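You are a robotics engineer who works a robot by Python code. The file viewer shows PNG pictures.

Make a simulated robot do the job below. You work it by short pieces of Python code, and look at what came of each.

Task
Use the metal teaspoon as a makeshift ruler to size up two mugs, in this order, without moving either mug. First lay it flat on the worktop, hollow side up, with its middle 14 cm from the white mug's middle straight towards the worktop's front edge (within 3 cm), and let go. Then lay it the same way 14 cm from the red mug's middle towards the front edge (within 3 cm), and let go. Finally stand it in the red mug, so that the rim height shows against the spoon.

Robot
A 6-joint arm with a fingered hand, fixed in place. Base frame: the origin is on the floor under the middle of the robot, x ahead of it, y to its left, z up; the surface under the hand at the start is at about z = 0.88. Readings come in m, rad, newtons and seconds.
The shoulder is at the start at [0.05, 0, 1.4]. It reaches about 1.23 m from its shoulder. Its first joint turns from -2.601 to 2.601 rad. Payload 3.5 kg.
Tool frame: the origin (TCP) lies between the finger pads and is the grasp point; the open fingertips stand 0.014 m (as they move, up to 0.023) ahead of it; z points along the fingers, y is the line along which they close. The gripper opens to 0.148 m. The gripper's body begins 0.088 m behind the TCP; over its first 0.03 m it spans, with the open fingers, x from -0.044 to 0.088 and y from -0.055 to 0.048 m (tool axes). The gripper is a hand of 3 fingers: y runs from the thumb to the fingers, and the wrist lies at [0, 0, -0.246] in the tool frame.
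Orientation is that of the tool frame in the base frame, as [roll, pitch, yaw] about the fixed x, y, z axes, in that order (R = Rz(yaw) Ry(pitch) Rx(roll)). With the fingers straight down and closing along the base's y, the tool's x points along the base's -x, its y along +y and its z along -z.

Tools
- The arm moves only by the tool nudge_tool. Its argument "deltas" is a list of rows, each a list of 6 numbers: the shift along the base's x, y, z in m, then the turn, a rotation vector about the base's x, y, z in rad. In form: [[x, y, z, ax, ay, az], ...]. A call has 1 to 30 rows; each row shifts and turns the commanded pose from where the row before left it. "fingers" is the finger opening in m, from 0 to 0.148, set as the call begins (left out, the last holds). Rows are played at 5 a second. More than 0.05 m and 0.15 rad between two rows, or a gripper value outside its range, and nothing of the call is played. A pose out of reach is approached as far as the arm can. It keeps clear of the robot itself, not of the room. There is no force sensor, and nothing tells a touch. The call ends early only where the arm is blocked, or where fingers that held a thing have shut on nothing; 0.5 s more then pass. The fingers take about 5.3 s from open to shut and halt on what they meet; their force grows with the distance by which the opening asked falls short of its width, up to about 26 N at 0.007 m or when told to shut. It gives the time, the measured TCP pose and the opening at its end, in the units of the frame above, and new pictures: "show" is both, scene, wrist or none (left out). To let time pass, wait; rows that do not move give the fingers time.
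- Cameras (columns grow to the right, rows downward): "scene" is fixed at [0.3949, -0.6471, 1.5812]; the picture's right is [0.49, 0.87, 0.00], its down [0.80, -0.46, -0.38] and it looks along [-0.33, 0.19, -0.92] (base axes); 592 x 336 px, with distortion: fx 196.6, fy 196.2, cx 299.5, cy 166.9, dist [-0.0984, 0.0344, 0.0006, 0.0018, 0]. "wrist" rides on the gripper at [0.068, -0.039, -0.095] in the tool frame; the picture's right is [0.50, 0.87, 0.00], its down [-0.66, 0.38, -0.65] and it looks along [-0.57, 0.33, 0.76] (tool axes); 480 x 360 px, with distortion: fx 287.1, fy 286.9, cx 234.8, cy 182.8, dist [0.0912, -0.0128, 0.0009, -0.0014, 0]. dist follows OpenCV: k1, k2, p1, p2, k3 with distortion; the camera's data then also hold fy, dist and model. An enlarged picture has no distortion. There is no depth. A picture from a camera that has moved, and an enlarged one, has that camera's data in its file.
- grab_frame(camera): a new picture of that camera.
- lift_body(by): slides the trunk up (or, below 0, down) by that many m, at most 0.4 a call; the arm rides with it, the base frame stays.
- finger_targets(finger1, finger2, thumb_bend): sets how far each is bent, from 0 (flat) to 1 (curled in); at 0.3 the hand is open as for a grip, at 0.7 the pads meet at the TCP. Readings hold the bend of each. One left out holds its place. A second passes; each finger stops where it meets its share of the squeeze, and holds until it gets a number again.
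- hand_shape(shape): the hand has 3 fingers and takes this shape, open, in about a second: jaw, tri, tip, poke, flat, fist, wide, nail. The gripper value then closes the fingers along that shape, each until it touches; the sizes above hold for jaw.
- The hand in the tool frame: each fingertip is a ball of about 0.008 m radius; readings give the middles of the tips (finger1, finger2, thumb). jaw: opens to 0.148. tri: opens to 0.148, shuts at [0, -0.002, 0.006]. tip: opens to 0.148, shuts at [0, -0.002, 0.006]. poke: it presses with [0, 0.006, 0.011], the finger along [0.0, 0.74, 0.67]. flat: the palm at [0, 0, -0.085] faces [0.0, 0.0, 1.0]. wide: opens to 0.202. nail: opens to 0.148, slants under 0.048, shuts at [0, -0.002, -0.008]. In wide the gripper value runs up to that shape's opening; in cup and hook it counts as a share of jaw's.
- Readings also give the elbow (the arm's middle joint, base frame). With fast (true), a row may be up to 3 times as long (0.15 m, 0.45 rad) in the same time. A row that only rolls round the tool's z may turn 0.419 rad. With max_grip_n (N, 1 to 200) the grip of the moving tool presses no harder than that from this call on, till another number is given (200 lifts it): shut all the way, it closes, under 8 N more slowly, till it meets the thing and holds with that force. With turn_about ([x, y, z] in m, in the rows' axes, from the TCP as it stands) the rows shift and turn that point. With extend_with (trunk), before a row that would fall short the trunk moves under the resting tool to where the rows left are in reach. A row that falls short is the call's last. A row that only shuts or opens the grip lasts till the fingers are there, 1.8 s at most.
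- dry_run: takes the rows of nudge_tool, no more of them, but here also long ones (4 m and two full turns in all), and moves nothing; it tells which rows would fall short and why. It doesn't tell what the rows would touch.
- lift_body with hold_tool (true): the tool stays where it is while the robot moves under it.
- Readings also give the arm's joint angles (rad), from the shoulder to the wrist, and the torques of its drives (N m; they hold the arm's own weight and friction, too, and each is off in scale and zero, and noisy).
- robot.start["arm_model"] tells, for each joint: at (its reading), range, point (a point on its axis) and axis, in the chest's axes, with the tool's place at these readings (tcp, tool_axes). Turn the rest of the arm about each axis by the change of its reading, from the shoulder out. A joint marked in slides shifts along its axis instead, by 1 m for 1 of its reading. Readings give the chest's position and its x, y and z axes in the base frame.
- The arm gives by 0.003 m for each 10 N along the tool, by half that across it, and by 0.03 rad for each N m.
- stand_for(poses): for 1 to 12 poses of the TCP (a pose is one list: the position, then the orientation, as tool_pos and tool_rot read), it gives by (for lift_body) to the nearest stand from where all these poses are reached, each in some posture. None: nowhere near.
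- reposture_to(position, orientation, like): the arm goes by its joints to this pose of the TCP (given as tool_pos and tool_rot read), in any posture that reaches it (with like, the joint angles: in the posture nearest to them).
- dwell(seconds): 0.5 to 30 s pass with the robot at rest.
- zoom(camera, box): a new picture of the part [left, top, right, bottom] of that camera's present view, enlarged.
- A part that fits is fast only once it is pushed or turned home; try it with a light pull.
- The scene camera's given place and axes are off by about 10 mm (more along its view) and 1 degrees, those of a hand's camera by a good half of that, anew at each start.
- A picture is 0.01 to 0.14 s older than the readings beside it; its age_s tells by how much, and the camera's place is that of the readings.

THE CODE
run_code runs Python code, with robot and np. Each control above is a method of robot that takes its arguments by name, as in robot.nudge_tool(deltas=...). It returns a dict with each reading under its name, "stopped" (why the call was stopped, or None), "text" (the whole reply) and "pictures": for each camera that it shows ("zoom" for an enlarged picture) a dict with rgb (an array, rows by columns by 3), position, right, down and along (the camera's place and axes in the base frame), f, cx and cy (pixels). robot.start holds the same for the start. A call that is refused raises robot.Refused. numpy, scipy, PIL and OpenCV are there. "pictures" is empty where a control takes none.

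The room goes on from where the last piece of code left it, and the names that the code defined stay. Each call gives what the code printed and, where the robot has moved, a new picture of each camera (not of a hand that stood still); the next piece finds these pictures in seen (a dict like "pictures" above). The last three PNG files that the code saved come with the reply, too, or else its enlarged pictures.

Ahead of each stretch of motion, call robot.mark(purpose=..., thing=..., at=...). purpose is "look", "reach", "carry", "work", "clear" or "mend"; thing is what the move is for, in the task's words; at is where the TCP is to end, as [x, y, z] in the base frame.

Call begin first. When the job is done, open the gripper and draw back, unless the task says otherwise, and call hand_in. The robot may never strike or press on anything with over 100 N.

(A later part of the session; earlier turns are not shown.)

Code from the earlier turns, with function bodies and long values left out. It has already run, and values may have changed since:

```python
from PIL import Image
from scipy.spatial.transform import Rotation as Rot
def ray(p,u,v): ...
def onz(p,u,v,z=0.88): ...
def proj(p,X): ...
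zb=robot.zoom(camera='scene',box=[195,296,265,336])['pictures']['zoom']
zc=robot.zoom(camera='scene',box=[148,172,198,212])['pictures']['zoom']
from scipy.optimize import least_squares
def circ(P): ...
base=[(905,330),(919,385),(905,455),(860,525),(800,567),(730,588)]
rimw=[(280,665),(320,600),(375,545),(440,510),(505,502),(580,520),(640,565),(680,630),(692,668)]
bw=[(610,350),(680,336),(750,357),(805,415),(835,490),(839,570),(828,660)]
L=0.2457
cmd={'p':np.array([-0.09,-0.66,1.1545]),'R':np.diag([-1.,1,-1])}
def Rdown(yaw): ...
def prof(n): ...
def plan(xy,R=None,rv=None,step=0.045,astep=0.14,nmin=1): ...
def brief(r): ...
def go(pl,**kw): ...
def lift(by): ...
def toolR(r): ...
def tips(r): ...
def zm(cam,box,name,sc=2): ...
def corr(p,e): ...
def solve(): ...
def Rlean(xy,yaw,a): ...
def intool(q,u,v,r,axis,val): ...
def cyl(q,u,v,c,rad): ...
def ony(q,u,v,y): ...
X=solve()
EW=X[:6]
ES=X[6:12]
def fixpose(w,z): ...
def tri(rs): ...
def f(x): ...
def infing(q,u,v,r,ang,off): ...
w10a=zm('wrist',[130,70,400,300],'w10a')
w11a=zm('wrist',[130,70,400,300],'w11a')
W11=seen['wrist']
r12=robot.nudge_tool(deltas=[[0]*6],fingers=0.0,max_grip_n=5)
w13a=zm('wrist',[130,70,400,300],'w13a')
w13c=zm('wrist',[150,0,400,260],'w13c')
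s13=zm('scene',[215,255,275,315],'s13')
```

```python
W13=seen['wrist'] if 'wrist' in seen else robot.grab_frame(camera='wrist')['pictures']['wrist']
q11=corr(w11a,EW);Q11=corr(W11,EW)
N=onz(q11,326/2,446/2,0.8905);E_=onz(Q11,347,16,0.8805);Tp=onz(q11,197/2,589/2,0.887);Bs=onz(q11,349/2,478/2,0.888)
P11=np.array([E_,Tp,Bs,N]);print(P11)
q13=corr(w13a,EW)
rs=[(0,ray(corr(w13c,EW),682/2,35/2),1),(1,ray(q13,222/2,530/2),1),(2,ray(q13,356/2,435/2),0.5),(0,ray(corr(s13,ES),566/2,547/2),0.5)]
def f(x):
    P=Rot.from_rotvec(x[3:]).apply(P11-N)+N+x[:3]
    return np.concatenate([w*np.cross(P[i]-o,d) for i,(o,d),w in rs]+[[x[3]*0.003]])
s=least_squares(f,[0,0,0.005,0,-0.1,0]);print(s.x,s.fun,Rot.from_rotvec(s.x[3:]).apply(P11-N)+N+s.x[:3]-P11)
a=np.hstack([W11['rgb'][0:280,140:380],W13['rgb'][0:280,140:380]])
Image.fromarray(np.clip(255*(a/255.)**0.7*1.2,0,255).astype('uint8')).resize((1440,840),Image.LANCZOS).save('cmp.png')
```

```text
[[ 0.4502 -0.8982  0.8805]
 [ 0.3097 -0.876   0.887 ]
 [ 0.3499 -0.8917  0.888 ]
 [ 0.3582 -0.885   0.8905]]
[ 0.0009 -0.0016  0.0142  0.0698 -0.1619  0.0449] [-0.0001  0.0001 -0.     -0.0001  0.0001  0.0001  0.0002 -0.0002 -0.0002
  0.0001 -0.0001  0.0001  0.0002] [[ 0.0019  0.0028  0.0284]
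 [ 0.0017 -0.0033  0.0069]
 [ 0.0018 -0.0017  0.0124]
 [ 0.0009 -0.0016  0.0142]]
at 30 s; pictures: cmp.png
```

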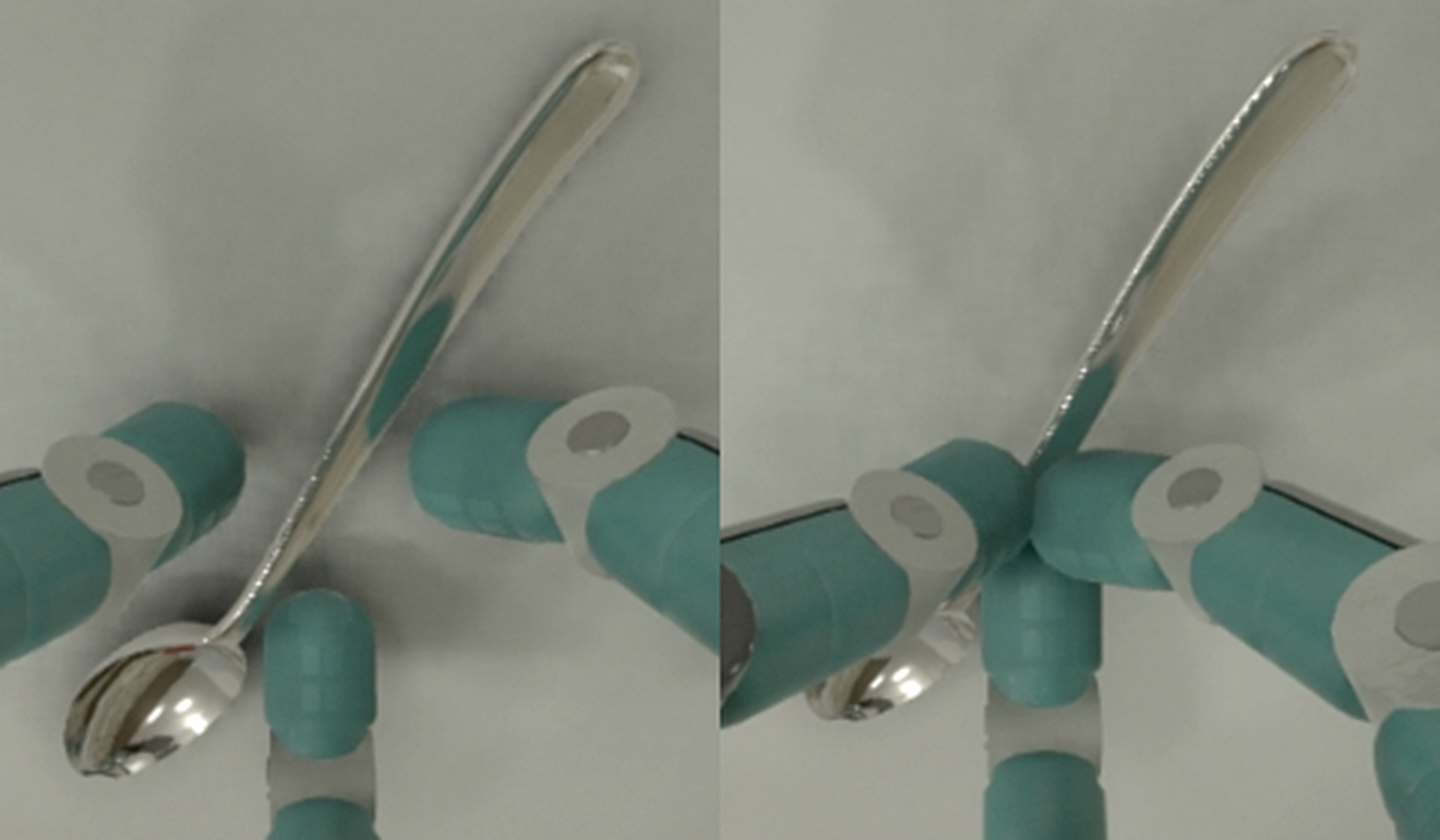

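```python
def plan(xy,R=None,rv=None,step=0.045,astep=0.14,nmin=1,via=None):
    p0,R0=cmd['p'],cmd['R'];xy=np.array(xy,float)
    if rv is None: rv=np.zeros(3) if R is None else Rot.from_matrix(R@R0.T).as_rotvec()
    R1=Rot.from_rotvec(rv).as_matrix()@R0
    wz=p0[2]-L*R0[2,2]; v=(p0[:2]+xy)/2 if via is None else np.array(via)
    for n in range(nmin,61):
        rows=[];pp=p0;sp=0
        for s in prof(n):
            Rs=Rot.from_rotvec(rv*s).as_matrix()@R0
            p=np.array([*((1-s)**2*p0[:2]+2*s*(1-s)*v+s*s*xy),wz+L*Rs[2,2]])
            rows.append([*(p-pp),*(rv*(s-sp))]);pp=p;sp=s
        a=np.array(rows)
        if np.linalg.norm(a[:,:3],axis=1).max()<=step and np.linalg.norm(a[:,3:],axis=1).max()<=astep: break
    return a.tolist(),pp,R1
q=corr(zb,ES)
print('white',circ([onz(q,u/2,v/2,0.885) for u,v in bw]),circ([onz(q,u/2,v/2,0.97) for u,v in rimw]))
pl=plan([0.506,-0.826],R=Rdown(-0.04),via=[0.41,-0.83],step=0.022)
d=robot.dry_run(deltas=pl[0])['text'];print(len(pl[0]),d)
if d.startswith('every'):
    robot.mark(purpose='carry',thing='metal teaspoon',at=[0.506,-0.826,0.90])
    r14=go(pl)
    w14a=zm('wrist',[150,0,400,260],'w14a')
```

```text
white (array([ 0.5061, -0.9581,  0.0399]), np.float64(0.0006774492782572056)) (array([ 0.5053, -0.9587,  0.0404]), np.float64(0.00028828265056589364))
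11 every row is in reach
fingertips at the last pose, as now bent (base frame): [[0.511, -0.827, 0.913], [0.498, -0.828, 0.913], [0.506, -0.814, 0.913]]
  stopped None
  t 32.5
  tool_pos [0.5048, -0.8231, 0.9178]
  tool_rot [3.138, -0.002, -0.039]
  finger_gap 0.0067
  bend [0.71, 0.7, 0.67]
  fingertips [[0.0059, 0.0034, 0.0048], [-0.0074, 0.0035, 0.0049], [0.0001, -0.01, 0.0046]]
  joint angles [1.065, 0.0, 0.251, 0.25, 0.0, -1.567, 0.543]
  joint torques [-0.08, -0.03, 0.37, 0.15, 0.11, 0.05, 0.0]
  chest position [-0.0002, 0.0005, 1.1639]
  cmd [ 0.506  -0.826   0.9175]
w14a (358, 480, 3) 405.4 185.6 250.1 [ 0.5753 -0.7869  1.0119]
at 32 s; pictures: scene, wrist, w14a.png
```

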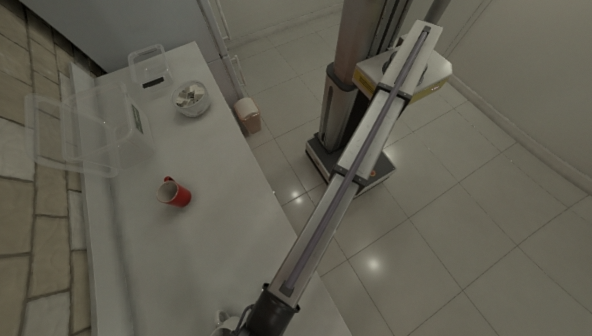

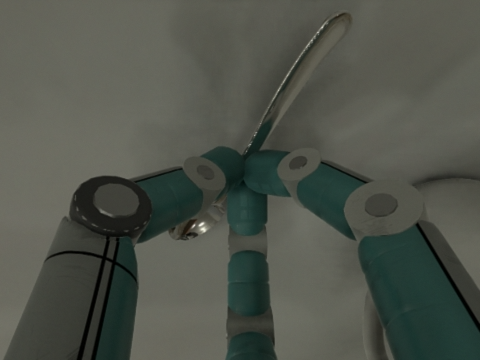

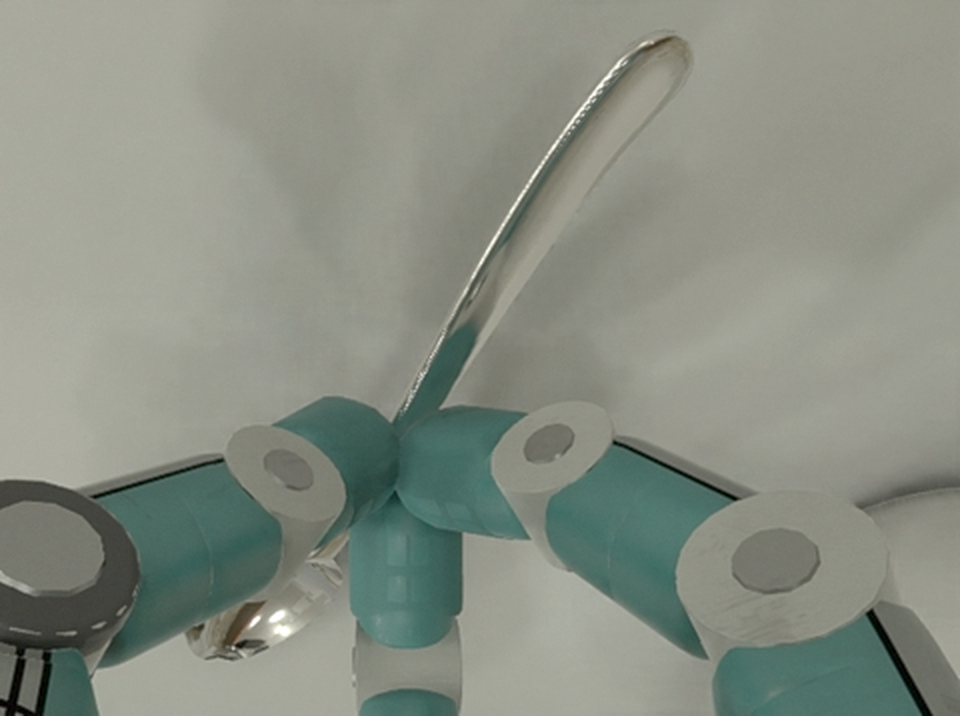

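```python
r15=lift(0.900-cmd['p'][2])
w15a=zm('wrist',[150,0,400,270],'w15a')
robot.mark(purpose='clear',thing='metal teaspoon',at=[0.506,-0.826,0.96])
r16=robot.nudge_tool(deltas=[[0]*6],fingers=0.030);brief(r16)
w16a=zm('wrist',[150,0,400,270],'w16a')
r17=lift(0.06)
w17a=zm('wrist',[150,0,480,250],'w17a')
```

```text
stopped None
  t 33.4
  tool_pos [0.5057, -0.8235, 0.9015]
  tool_rot [3.138, -0.002, -0.039]
  finger_gap 0.007
  bend [0.71, 0.71, 0.68]
  fingertips [[0.0059, 0.0034, 0.0048], [-0.0074, 0.0039, 0.004], [-0.0006, -0.011, 0.0037]]
  joint angles [1.065, 0.0, 0.251, 0.25, 0.0, -1.567, 0.543]
  joint torques [-0.05, -0.03, 0.18, 0.0, 0.01, -0.02, 0.0]
  chest position [0.0006, -0.0002, 1.1464]
  cmd [ 0.506 -0.826  0.9  ]
w15a (358, 480, 3) 390.3 187.5 240.9 [ 0.5739 -0.7883  0.9952]
  stopped None
  t 34.5
  tool_pos [0.5057, -0.8238, 0.9011]
  tool_rot [3.138, -0.002, -0.039]
  finger_gap 0.0302
  bend [0.62, 0.62, 0.62]
  fingertips [[0.0197, 0.0106, 0.0056], [-0.0201, 0.0106, 0.0059], [-0.0008, -0.0241, 0.0057]]
  joint angles [1.065, 0.0, 0.251, 0.25, 0.0, -1.567, 0.543]
  joint torques [-0.16, -0.03, -0.01, -0.08, 0.03, -0.01, 0.01]
  chest position [0.0008, -0.0005, 1.1464]
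  cmd [ 0.506 -0.826  0.9  ]
w16a (358, 480, 3) 390.3 187.5 240.9 [ 0.5739 -0.7887  0.9948]
  stopped None
  t 35.8
  tool_pos [0.5059, -0.8246, 0.9596]
  tool_rot [3.138, -0.002, -0.039]
  finger_gap 0.0295
  bend [0.62, 0.62, 0.62]
  fingertips [[0.0197, 0.0106, 0.0056], [-0.0201, 0.0106, 0.0059], [-0.0001, -0.023, 0.0063]]
  joint angles [1.065, 0.0, 0.251, 0.25, 0.0, -1.567, 0.543]
  joint torques [0.02, -0.03, 0.12, -0.14, 0.01, -0.01, 0.0]
  chest position [-0.0001, -0.0015, 1.2058]
  cmd [ 0.506 -0.826  0.96 ]
w17a (358, 480, 3) 423.3 130.1 260.3 [ 0.5757 -0.7887  1.0534]
at 36 s; pictures: scene, wrist, w15a.png, w16a.png, w17a.png
```

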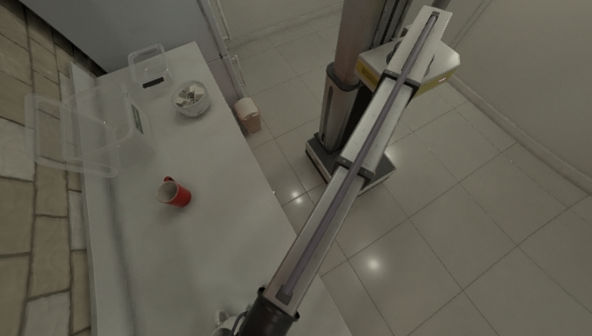

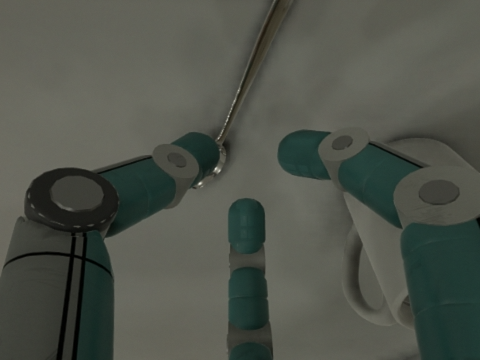

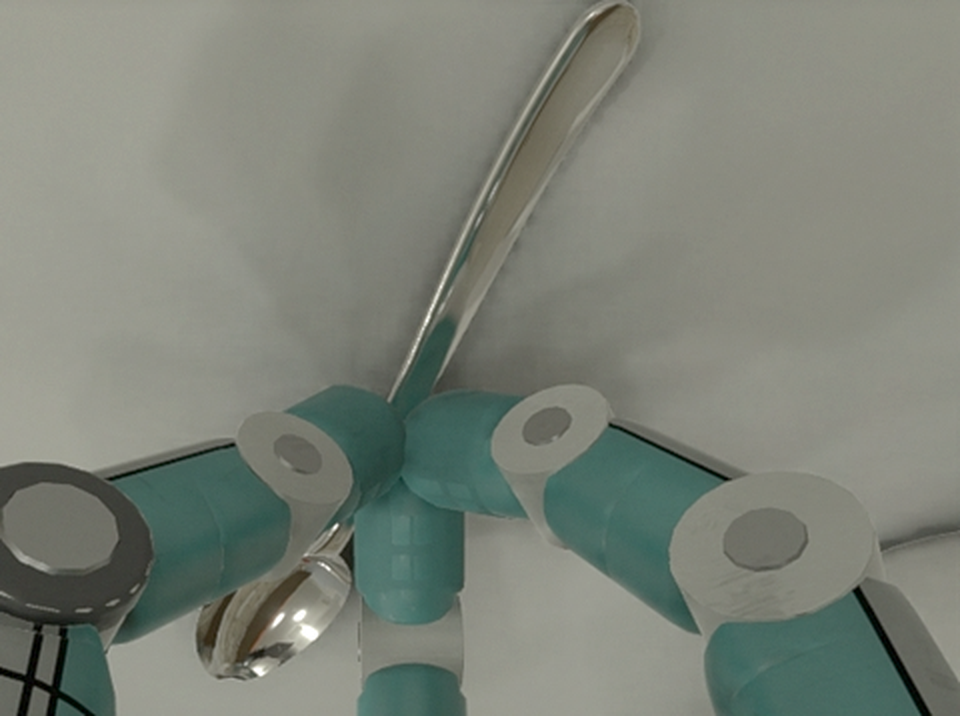

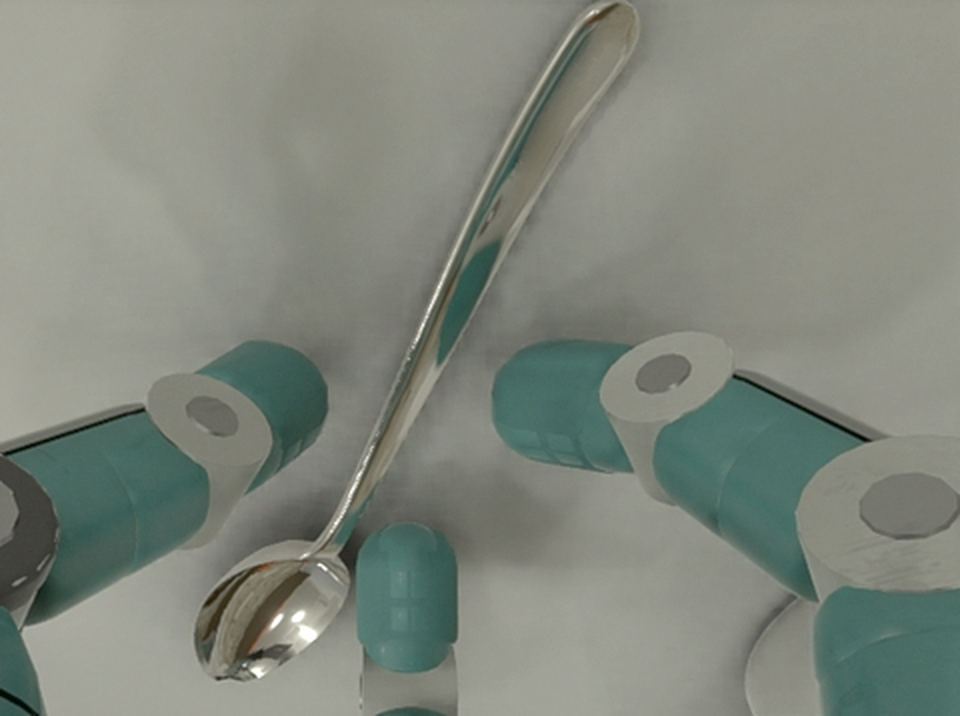

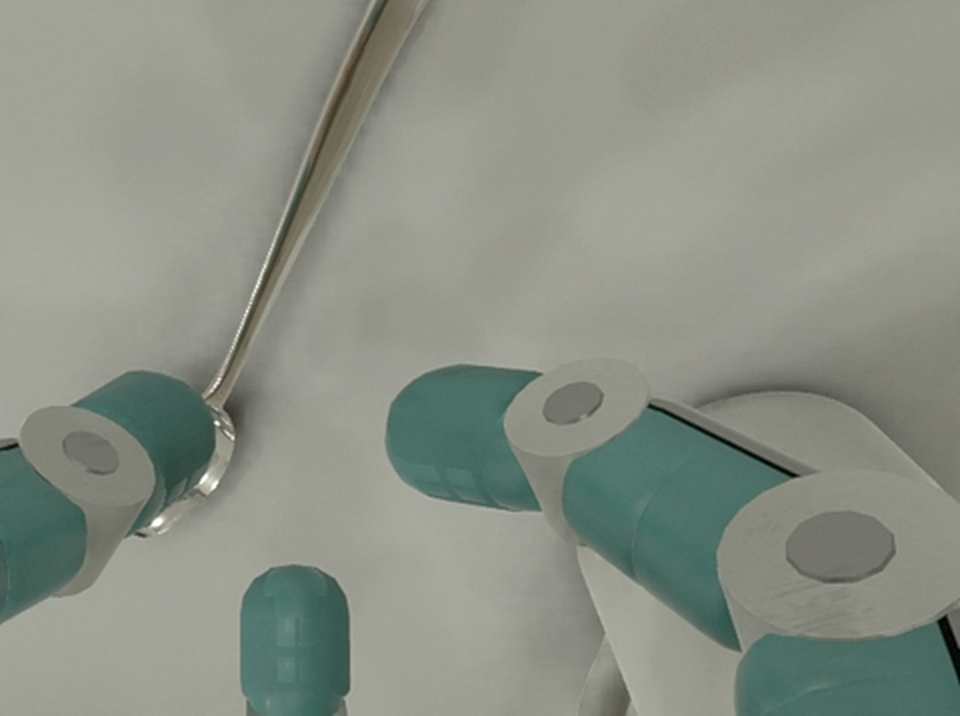

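```python
q=corr(w16a,EW)
Tp=onz(q,232/2,680/2,0.887);N=onz(q,322/2,553/2,0.8905);E_=onz(q,625/2,2/2,0.8805)
print(Tp,N,E_,'mid',(Tp+E_)/2,'yaw',np.arctan2(*(E_-N)[1::-1]))
q=corr(w17a,EW)
pts=[onz(q,u/2,v/2,0.883) for u,v in [(700,408),(740,394),(780,390),(820,396),(850,410)]]+[onz(corr(w16a,EW),u/2,v/2,0.883) for u,v in [(790,603),(760,632),(746,675)]]
print(circ(pts),[np.linalg.norm(p[:2]-[0.5055,-0.9585]).round(4) for p in pts])
print('offset',(Tp+E_)[:2]/2-[0.5055,-0.9585])
q=corr(zc,ES);print('red',circ([onz(q,u/2,v/2,0.881) for u,v in base]),X[12:16])
```

```text
[ 0.4284 -0.8227  0.887 ] [ 0.477  -0.8221  0.8905] [ 0.5709 -0.8185  0.8805] mid [ 0.4996 -0.8206  0.8838] yaw 0.038272988932372055
(array([ 0.5048, -0.9549,  0.0369]), np.float64(0.000797245243382233)) [np.float64(0.0395), np.float64(0.0395), np.float64(0.0385), np.float64(0.0372), np.float64(0.0359), np.float64(0.0398), np.float64(0.0407), np.float64(0.0402)]
offset [-0.0059  0.1379]
red (array([ 0.0173, -0.9713,  0.0384]), np.float64(0.00028658853386503286)) [ 0.0174 -0.9706  0.9731  0.04  ]
at 36 s; pictures: none, as the robot has not moved
```

```python
robot.dwell(seconds=1.0)
robot.mark(purpose='reach',thing='metal teaspoon',at=[0.506,-0.826,0.8975])
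r18=lift(0.8975-cmd['p'][2])
w18a=zm('wrist',[150,0,400,270],'w18a')
```

```text
stopped None
  t 38.0
  tool_pos [0.5062, -0.825, 0.8977]
  tool_rot [3.138, -0.002, -0.039]
  finger_gap 0.0295
  bend [0.62, 0.62, 0.62]
  fingertips [[0.0197, 0.0106, 0.0056], [-0.0201, 0.0106, 0.0059], [-0.0001, -0.023, 0.0063]]
  joint angles [1.066, 0.0, 0.251, 0.25, 0.0, -1.567, 0.543]
  joint torques [-0.01, -0.04, -0.07, 0.03, 0.03, 0.0, 0.0]
  chest position [-0.0003, 0.0005, 1.1449]
  cmd [ 0.506  -0.826   0.8975]
w18a (358, 480, 3) 390.3 187.5 240.9 [ 0.5746 -0.7887  0.9931]
at 38 s; pictures: scene, wrist, w18a.png
```

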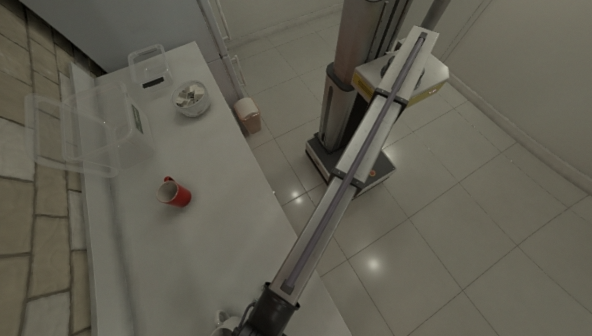

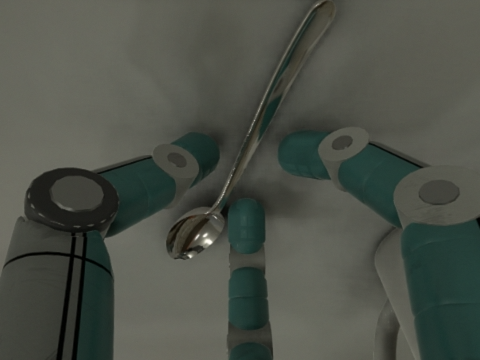

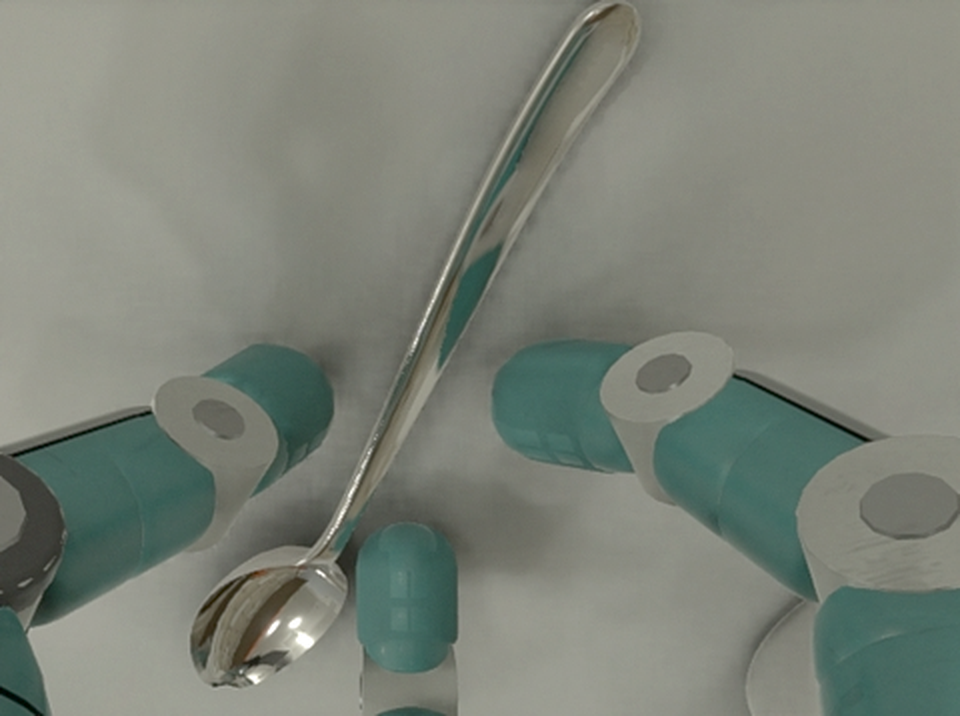

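```python
r19=robot.nudge_tool(deltas=[[0]*6],fingers=0.0,max_grip_n=5);brief(r19)
w19a=zm('wrist',[150,0,400,270],'w19a')
robot.mark(purpose='carry',thing='metal teaspoon',at=[0.02,-0.836,0.90])
r20=lift(0.03)
w20a=zm('wrist',[150,0,400,270],'w20a')
```

```text
stopped None
  t 39.9
  tool_pos [0.5062, -0.8251, 0.8978]
  tool_rot [3.138, -0.002, -0.039]
  finger_gap 0.0045
  bend [0.7, 0.7, 0.67]
  fingertips [[0.0072, 0.003, 0.0051], [-0.0048, 0.004, 0.0071], [0.0003, -0.0128, 0.0062]]
  joint angles [1.066, 0.0, 0.251, 0.25, 0.0, -1.567, 0.543]
  joint torques [-0.23, 0.0, -0.3, -0.23, 0.1, -0.03, 0.0]
  chest position [-0.0004, 0.0004, 1.145]
  cmd [ 0.506  -0.826   0.8975]
w19a (358, 480, 3) 390.3 187.5 240.9 [ 0.5746 -0.7887  0.9931]
  stopped the held thing left the tool; the commanded pose is now the measured one
  t 41.4
  tool_pos [0.5061, -0.8241, 0.928]
  tool_rot [3.138, -0.002, -0.039]
  finger_gap 0.0
  bend [0.7, 0.7, 0.7]
  fingertips [[0.0062, 0.0016, 0.0068], [-0.0058, 0.0025, 0.0069], [-0.0001, -0.0082, 0.0053]]
  joint angles [1.066, 0.0, 0.251, 0.25, 0.0, -1.567, 0.543]
  joint torques [-0.02, -0.03, -0.03, 0.15, 0.03, 0.0, -0.01]
  chest position [0.0003, 0.0001, 1.1732]
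  cmd [ 0.506  -0.826   0.9275]
w20a (358, 480, 3) 390.3 187.5 240.9 [ 0.5742 -0.7888  1.0214]
at 41 s; pictures: scene, wrist, w19a.png, w20a.png
```

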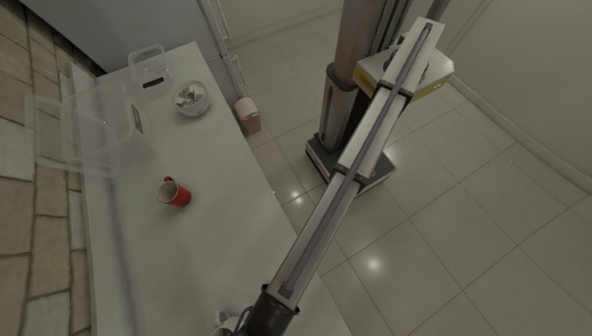

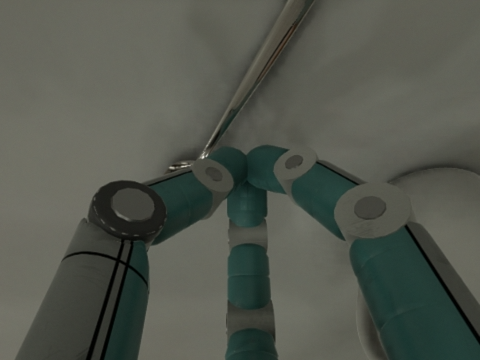

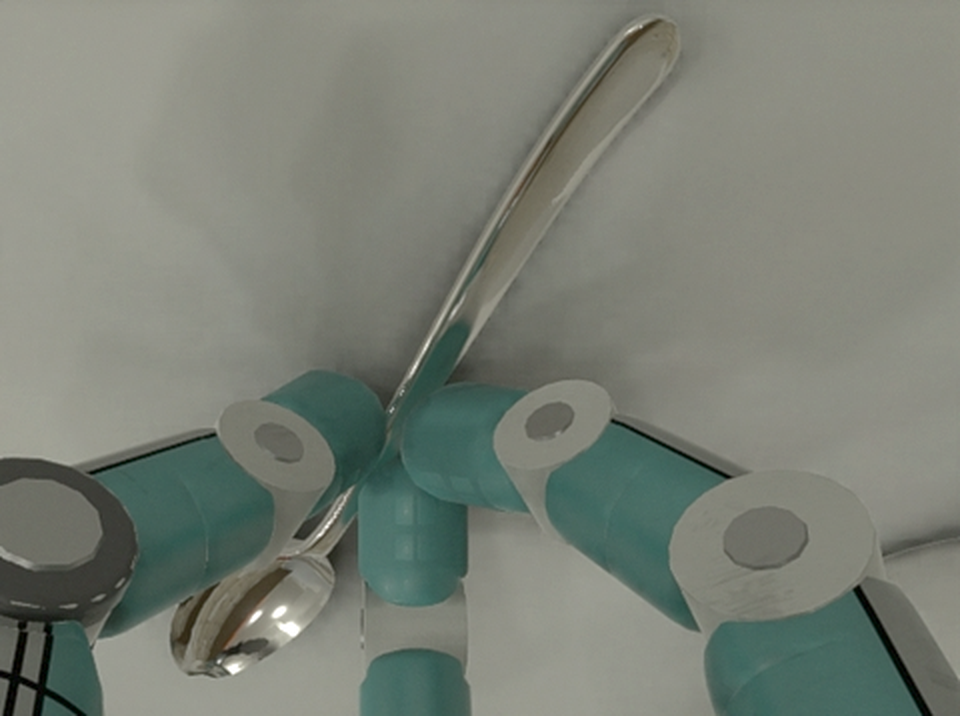

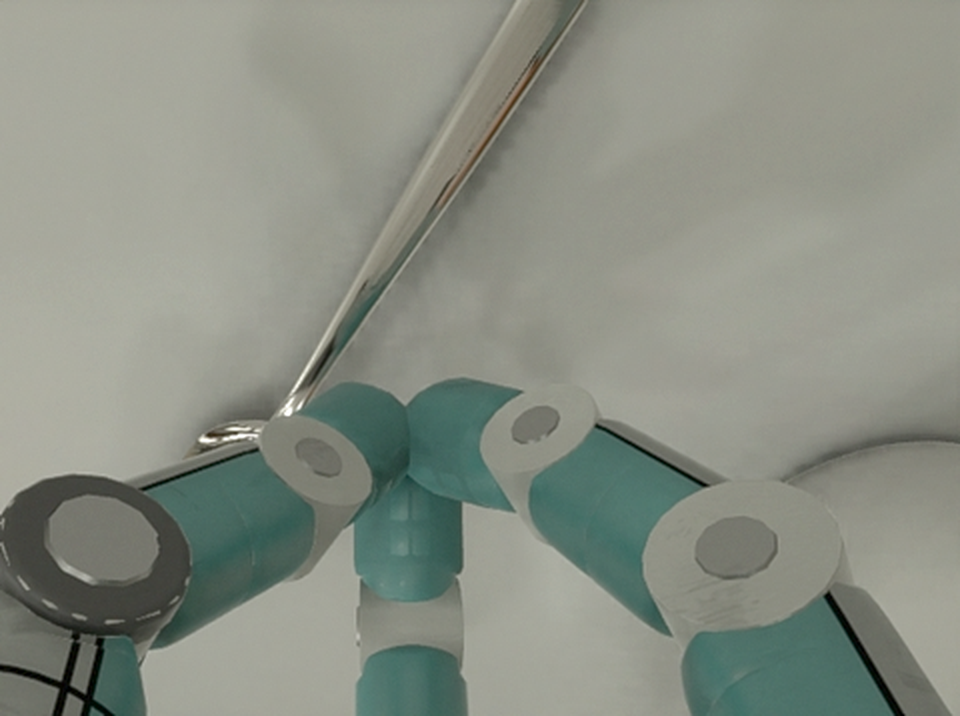

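```python
robot.mark(purpose='mend',thing='metal teaspoon',at=[0.506,-0.825,0.928])
r21=robot.nudge_tool(deltas=[[0]*6],fingers=0.032);brief(r21)
w21a=zm('wrist',[130,0,400,220],'w21a')
w21b=zm('wrist',[140,120,260,220],'w21b')
s21=zm('scene',[230,280,330,336],'s21')
```

```text
stopped None
  t 42.5
  tool_pos [0.5061, -0.8241, 0.928]
  tool_rot [3.138, -0.002, -0.039]
  finger_gap 0.0337
  bend [0.61, 0.61, 0.61]
  fingertips [[0.0213, 0.0124, 0.0062], [-0.0211, 0.0124, 0.0052], [0.0002, -0.0246, 0.006]]
  joint angles [1.066, 0.0, 0.251, 0.25, 0.0, -1.567, 0.543]
  joint torques [-0.04, -0.02, -0.08, -0.26, 0.03, -0.01, 0.0]
  chest position [0.0003, 0.0001, 1.1732]
  cmd [ 0.506  -0.826   0.9275]
w21a (358, 480, 3) 479.8 191.7 296.2 [ 0.5742 -0.7888  1.0214]
w21b (358, 480, 3) 1031.8 363.1 224.9 [ 0.5742 -0.7888  1.0214]
s21 (335, 592, 3) 1028.0 407.2 -611.7 [ 0.3949 -0.6471  1.5812]
at 43 s; pictures: scene, wrist, w21a.png, w21b.png, s21.png
```

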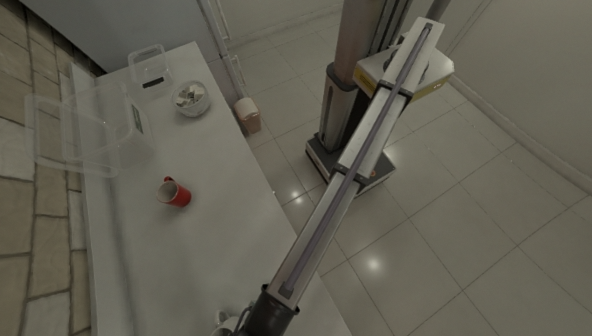

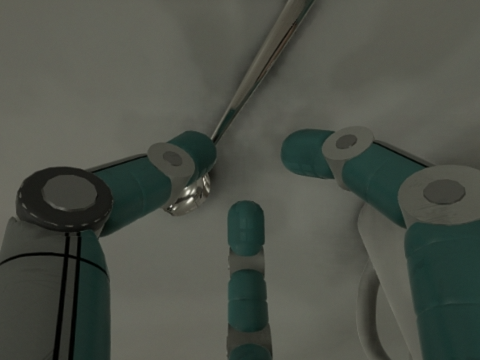

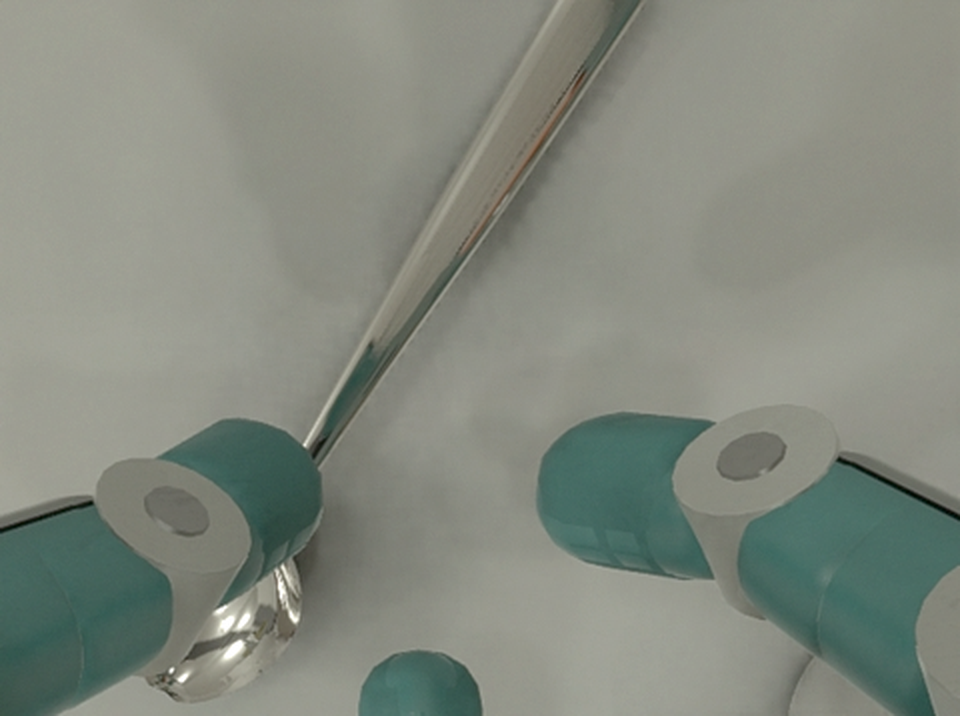

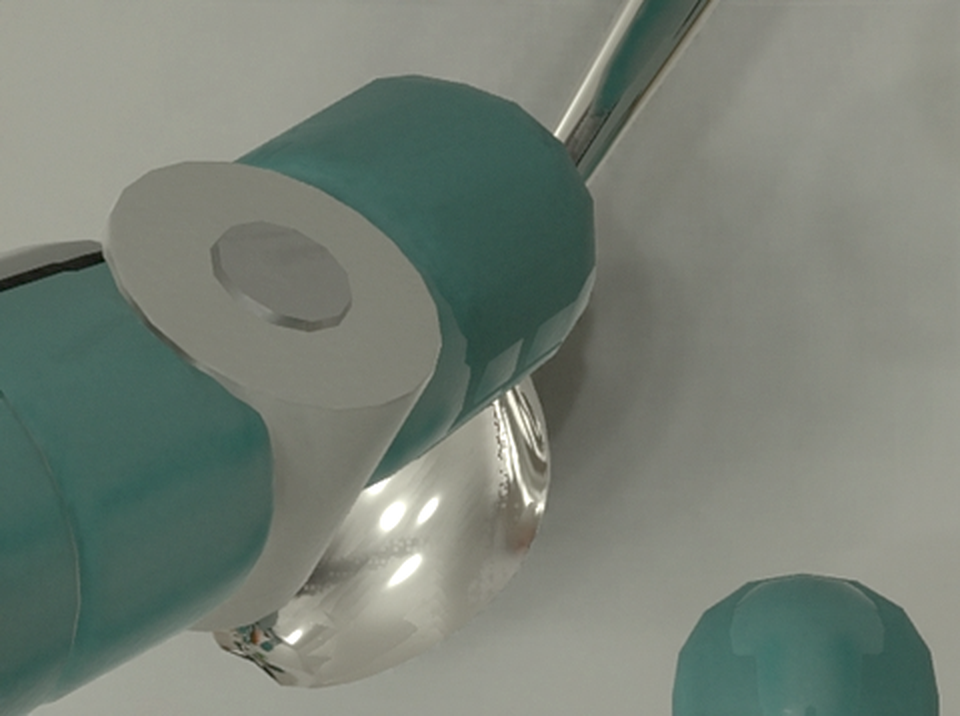

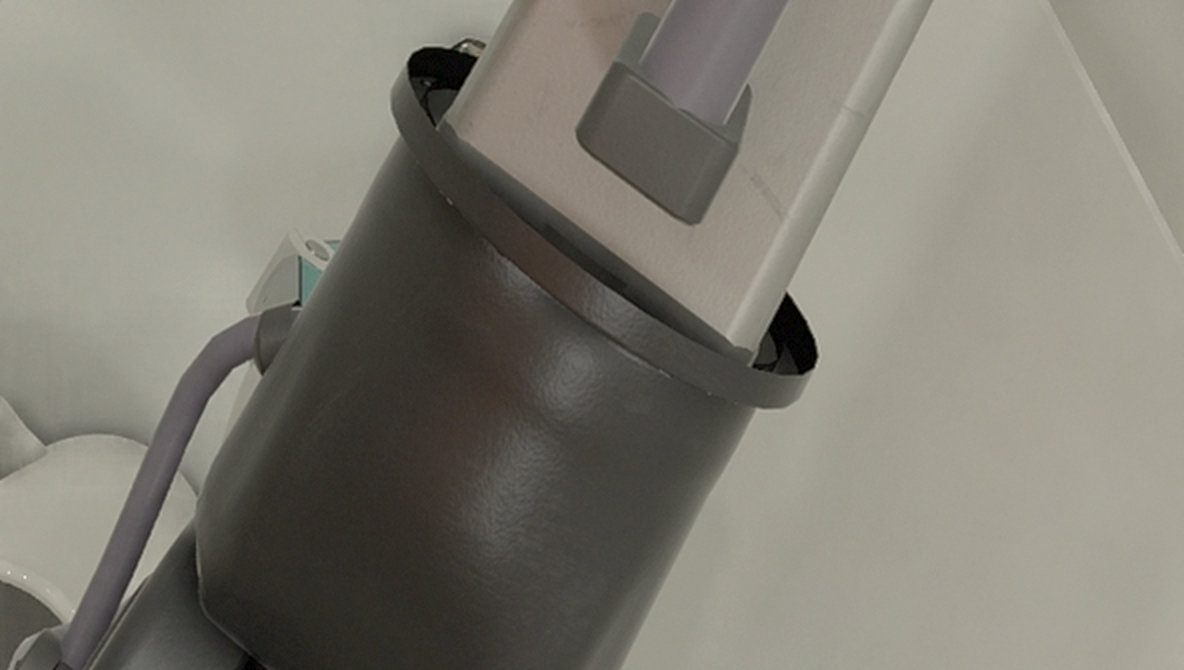

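```python
print(robot.dry_run(deltas=[[0]*6])['text'], tips(r21))
W21=seen['wrist']
w21c=zm('wrist',[200,0,380,135],'w21c')
q=corr(w21a,EW);q20=corr(w20a,EW)
for z in (0.880,0.886,0.892):
    print(z,'tip',onz(q,165/2,695/2,z),'neck',onz(q20,283/2,415/2,z))
    for a,b in [((303,445),(331,445)),((368,330),(410,330)),((445,185),(515,185)),((500,90),(582,90)),((556,2),(643,2))]:
        A=onz(q,a[0]/2,a[1]/2,z);B=onz(q,b[0]/2,b[1]/2,z);print('  ',(A+B)/2,abs(A[1]-B[1]).round(4))
q=corr(w18a,EW)
print('before')
for (a,b),z in zip([((362,460),(389,460)),((412,340),(454,340)),((450,260),(505,260)),((487,180),(553,180)),((530,90),(606,90))],[0.891,0.8875,0.885,0.882,0.880]):
    A=onz(q,a[0]/2,a[1]/2,z);B=onz(q,b[0]/2,b[1]/2,z);print('  ',(A+B)/2,abs(A[1]-B[1]).round(4))
print(tri([ray(corr(s21,ES),468/2,40/2),ray(corr(w21b,EW),255/2,668/2)]))
```

```text
every row is in reach
fingertips at the last pose, as now bent (base frame): [[0.526, -0.837, 0.922], [0.484, -0.835, 0.922], [0.507, -0.8, 0.921]] [[ 0.5269 -0.8373  0.9219]
 [ 0.4845 -0.8357  0.9228]
 [ 0.5073 -0.7995  0.9219]]
w21c (358, 480, 3) 779.4 94.0 482.3 [ 0.5742 -0.7888  1.0214]
0.88 tip [ 0.4237 -0.8112  0.88  ] neck [ 0.4765 -0.8119  0.88  ]
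   [ 0.4923 -0.8135  0.88  ] 0.0041
   [ 0.5157 -0.8146  0.88  ] 0.0057
   [ 0.5404 -0.8158  0.88  ] 0.0086
   [ 0.5542 -0.8166  0.88  ] 0.0095
   [ 0.5658 -0.8175  0.88  ] 0.0095
0.886 tip [ 0.4302 -0.8099  0.886 ] neck [ 0.4807 -0.8106  0.886 ]
   [ 0.4957 -0.8122  0.886 ] 0.0039
   [ 0.5182 -0.8132  0.886 ] 0.0054
   [ 0.5417 -0.8143  0.886 ] 0.0082
   [ 0.555  -0.8151  0.886 ] 0.009
   [ 0.5661 -0.8159  0.886 ] 0.0091
0.892 tip [ 0.4367 -0.8087  0.892 ] neck [ 0.4849 -0.8094  0.892 ]
   [ 0.4992 -0.8108  0.892 ] 0.0038
   [ 0.5206 -0.8118  0.892 ] 0.0052
   [ 0.5431 -0.8129  0.892 ] 0.0078
   [ 0.5557 -0.8136  0.892 ] 0.0086
   [ 0.5663 -0.8144  0.892 ] 0.0087
before
   [ 0.5031 -0.82    0.891 ] 0.0039
   [ 0.5247 -0.8183  0.8875] 0.0055
   [ 0.5374 -0.8183  0.885 ] 0.0069
   [ 0.5488 -0.8183  0.882 ] 0.0079
   [ 0.5606 -0.8179  0.88  ] 0.0087
(array([ 0.4365, -0.806 ,  0.8911]), [np.float64(0.0026), np.float64(0.0026)])
at 43 s; pictures: scene, wrist, w21c.png
```

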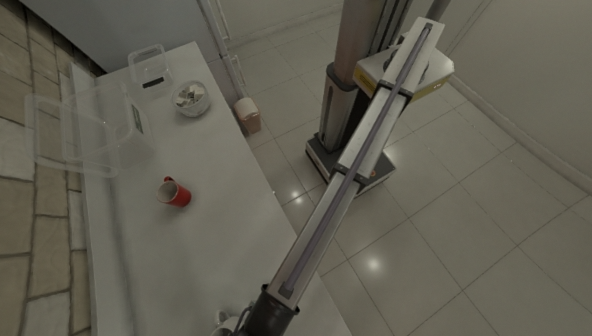

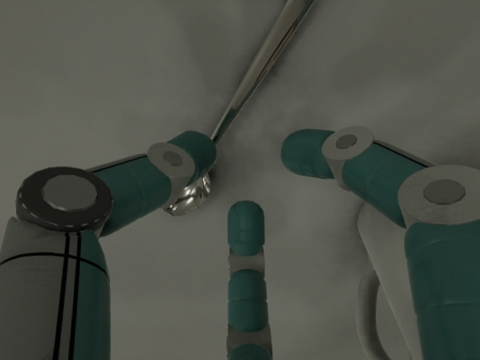

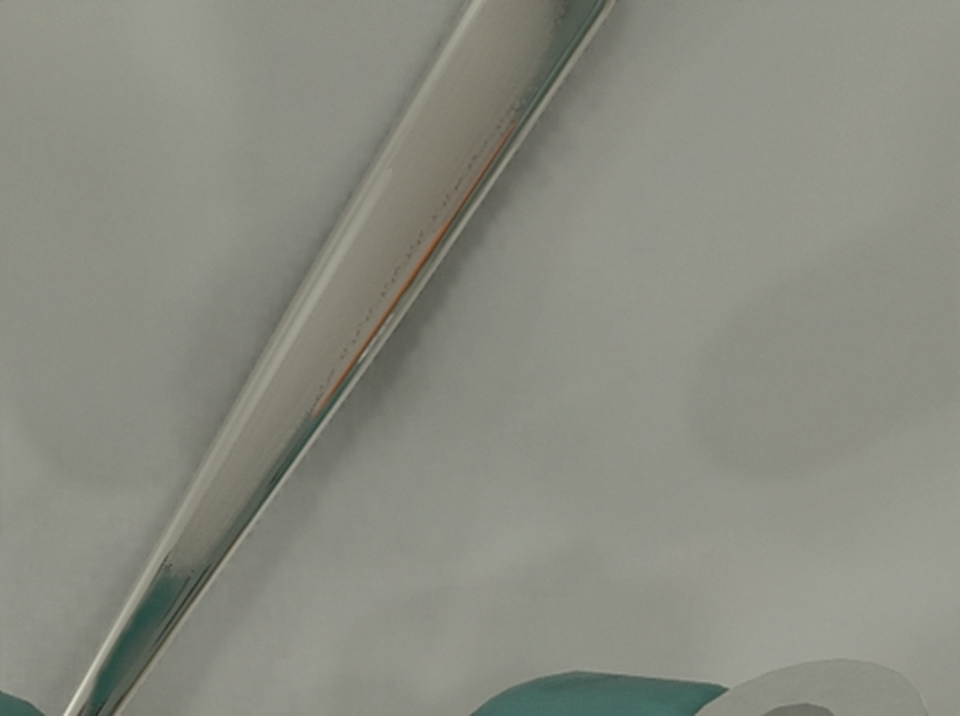

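```python
cmd['p']=np.array([0.5055,-0.8245,0.9275])
robot.mark(purpose='mend',thing='metal teaspoon',at=[0.53,-0.812,0.9275])
pl=plan([0.53,-0.812],nmin=3)
r22=go(pl)
w22a=zm('wrist',[150,0,400,270],'w22a')
w22b=zm('wrist',[160,150,280,240],'w22b')
s22=zm('scene',[235,270,295,315],'s22')
```

```text
stopped None
  t 43.5
  tool_pos [0.5296, -0.81, 0.9284]
  tool_rot [3.138, -0.002, -0.039]
  finger_gap 0.0339
  bend [0.61, 0.61, 0.61]
  fingertips [[0.0213, 0.0124, 0.0062], [-0.0211, 0.0124, 0.0052], [0.0002, -0.0246, 0.006]]
  joint angles [1.037, 0.0, 0.251, 0.25, 0.0, -1.567, 0.572]
  joint torques [-0.85, -0.02, -0.19, -0.36, 0.1, 0.0, 0.05]
  chest position [0.0002, 0.0001, 1.1732]
  cmd [ 0.53   -0.812   0.9275]
w22a (358, 480, 3) 390.3 187.5 240.9 [ 0.5988 -0.7756  1.0222]
w22b (358, 480, 3) 1146.8 298.1 130.8 [ 0.5988 -0.7756  1.0222]
s22 (335, 592, 3) 1289.0 536.3 -694.7 [ 0.3949 -0.6471  1.5812]
at 44 s; pictures: scene, wrist, w22a.png, w22b.png, s22.png
```

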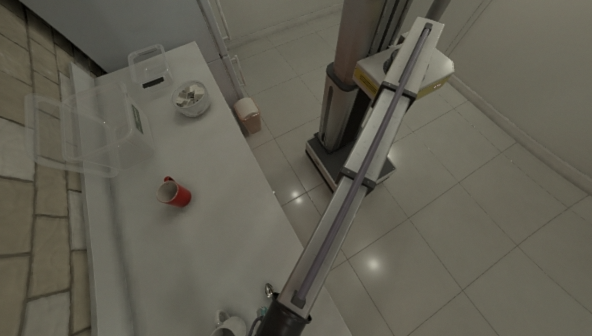

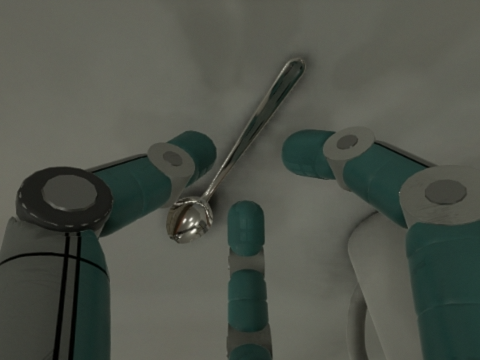

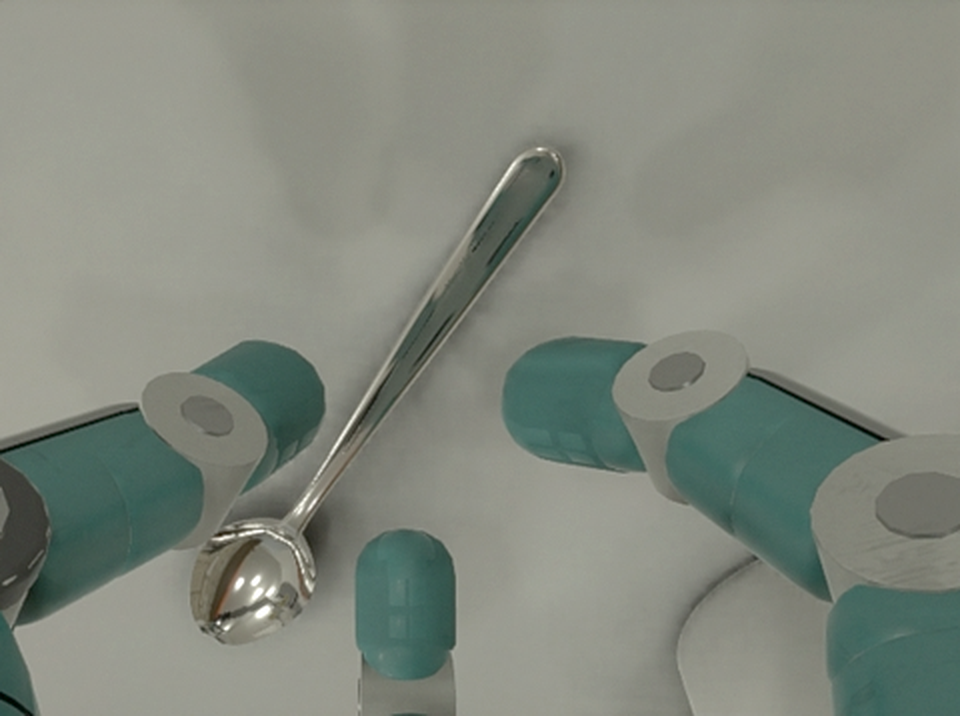

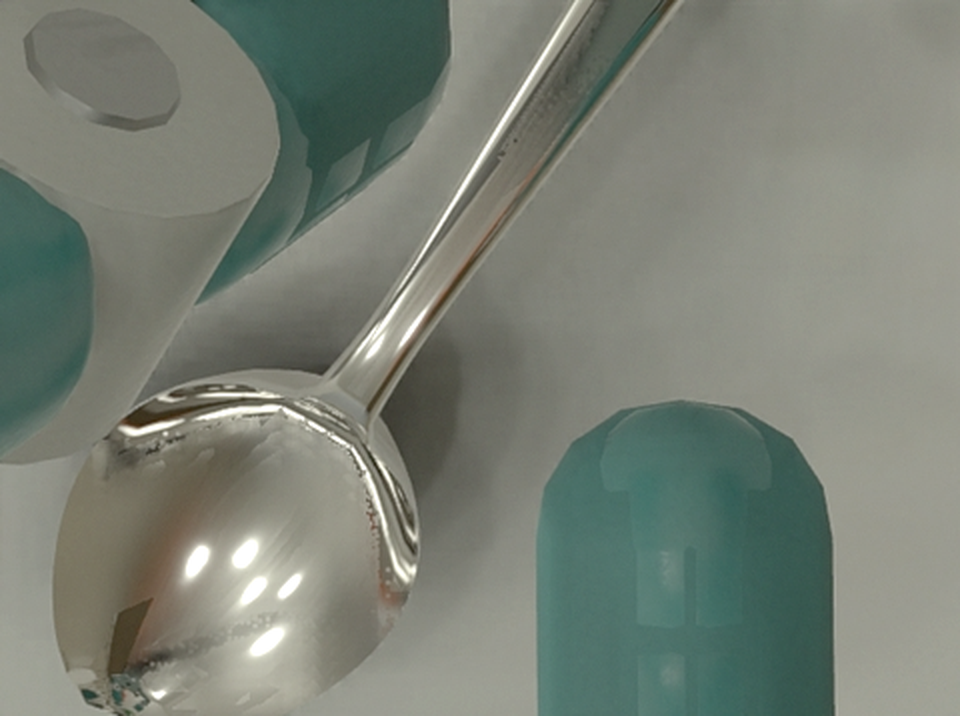

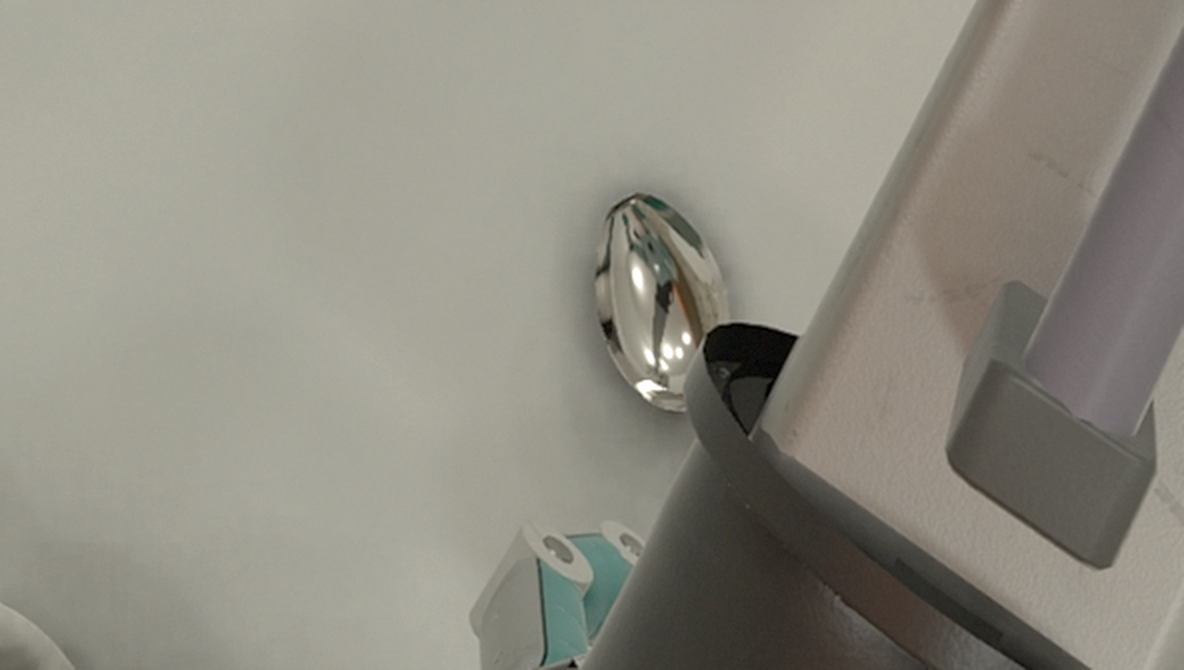

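```python
qa=corr(w22a,EW);qs=corr(s22,ES)
print('tip',tri([ray(qs,628/2,195/2),ray(qa,215/2,638/2)]),tri([ray(qs,628/2,195/2),ray(qa,215/2,638/2),ray(corr(w21b,EW),250/2,668/2)]))
print('neck',tri([ray(qs,685/2,410/2),ray(qa,293/2,525/2)]),tri([ray(corr(w20a,EW),278/2,422/2),ray(qa,293/2,525/2)]))
c21=[(317,445),(389,330),(480,185),(541,90),(600,2)]
c22=[(293,525),(329,470),(377,400),(433,320),(478,250),(520,190),(550,148)]
for z in (0.876,0.880,0.884,0.888,0.892):
    o=[]
    for q,c in ((corr(w21a,EW),c21),(qa,c22)):
        C=np.array([onz(q,u/2,v/2,z) for u,v in c]);o.append(np.interp([.5,.52,.54,.56],C[:,0],C[:,1]))
    print(z,o[1],o[1]-o[0],C[0],C[-1])
```

```text
tip (array([ 0.4355, -0.8071,  0.8905]), [np.float64(0.0014), np.float64(0.0014)]) (array([ 0.4355, -0.8075,  0.8906]), [np.float64(0.0018), np.float64(0.001), np.float64(0.0008)])
neck (array([ 0.4803, -0.8118,  0.8897]), [np.float64(0.0012), np.float64(0.0012)]) (array([ 0.4851, -0.8087,  0.895 ]), [np.float64(0.0002), np.float64(0.0002)])
0.876 [-0.8156 -0.8164 -0.817  -0.8175] [-0.0007 -0.0006 -0.0003  0.0005] [ 0.468  -0.8149  0.876 ] [ 0.5721 -0.8182  0.876 ]
0.88 [-0.8142 -0.815  -0.8157 -0.8161] [-0.0004 -0.0002  0.0001  0.0009] [ 0.4716 -0.8136  0.88  ] [ 0.5727 -0.8168  0.88  ]
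0.884 [-0.8128 -0.8136 -0.8143 -0.8147] [0.     0.0002 0.0004 0.0013] [ 0.4753 -0.8123  0.884 ] [ 0.5734 -0.8154  0.884 ]
0.888 [-0.8114 -0.8122 -0.813  -0.8133] [0.0004 0.0006 0.0007 0.0017] [ 0.4789 -0.811   0.888 ] [ 0.5741 -0.8141  0.888 ]
0.892 [-0.8101 -0.8107 -0.8116 -0.8119] [0.0008 0.001  0.0011 0.002 ] [ 0.4825 -0.8098  0.892 ] [ 0.5748 -0.8127  0.892 ]
at 44 s; pictures: none, as the robot has not moved
```

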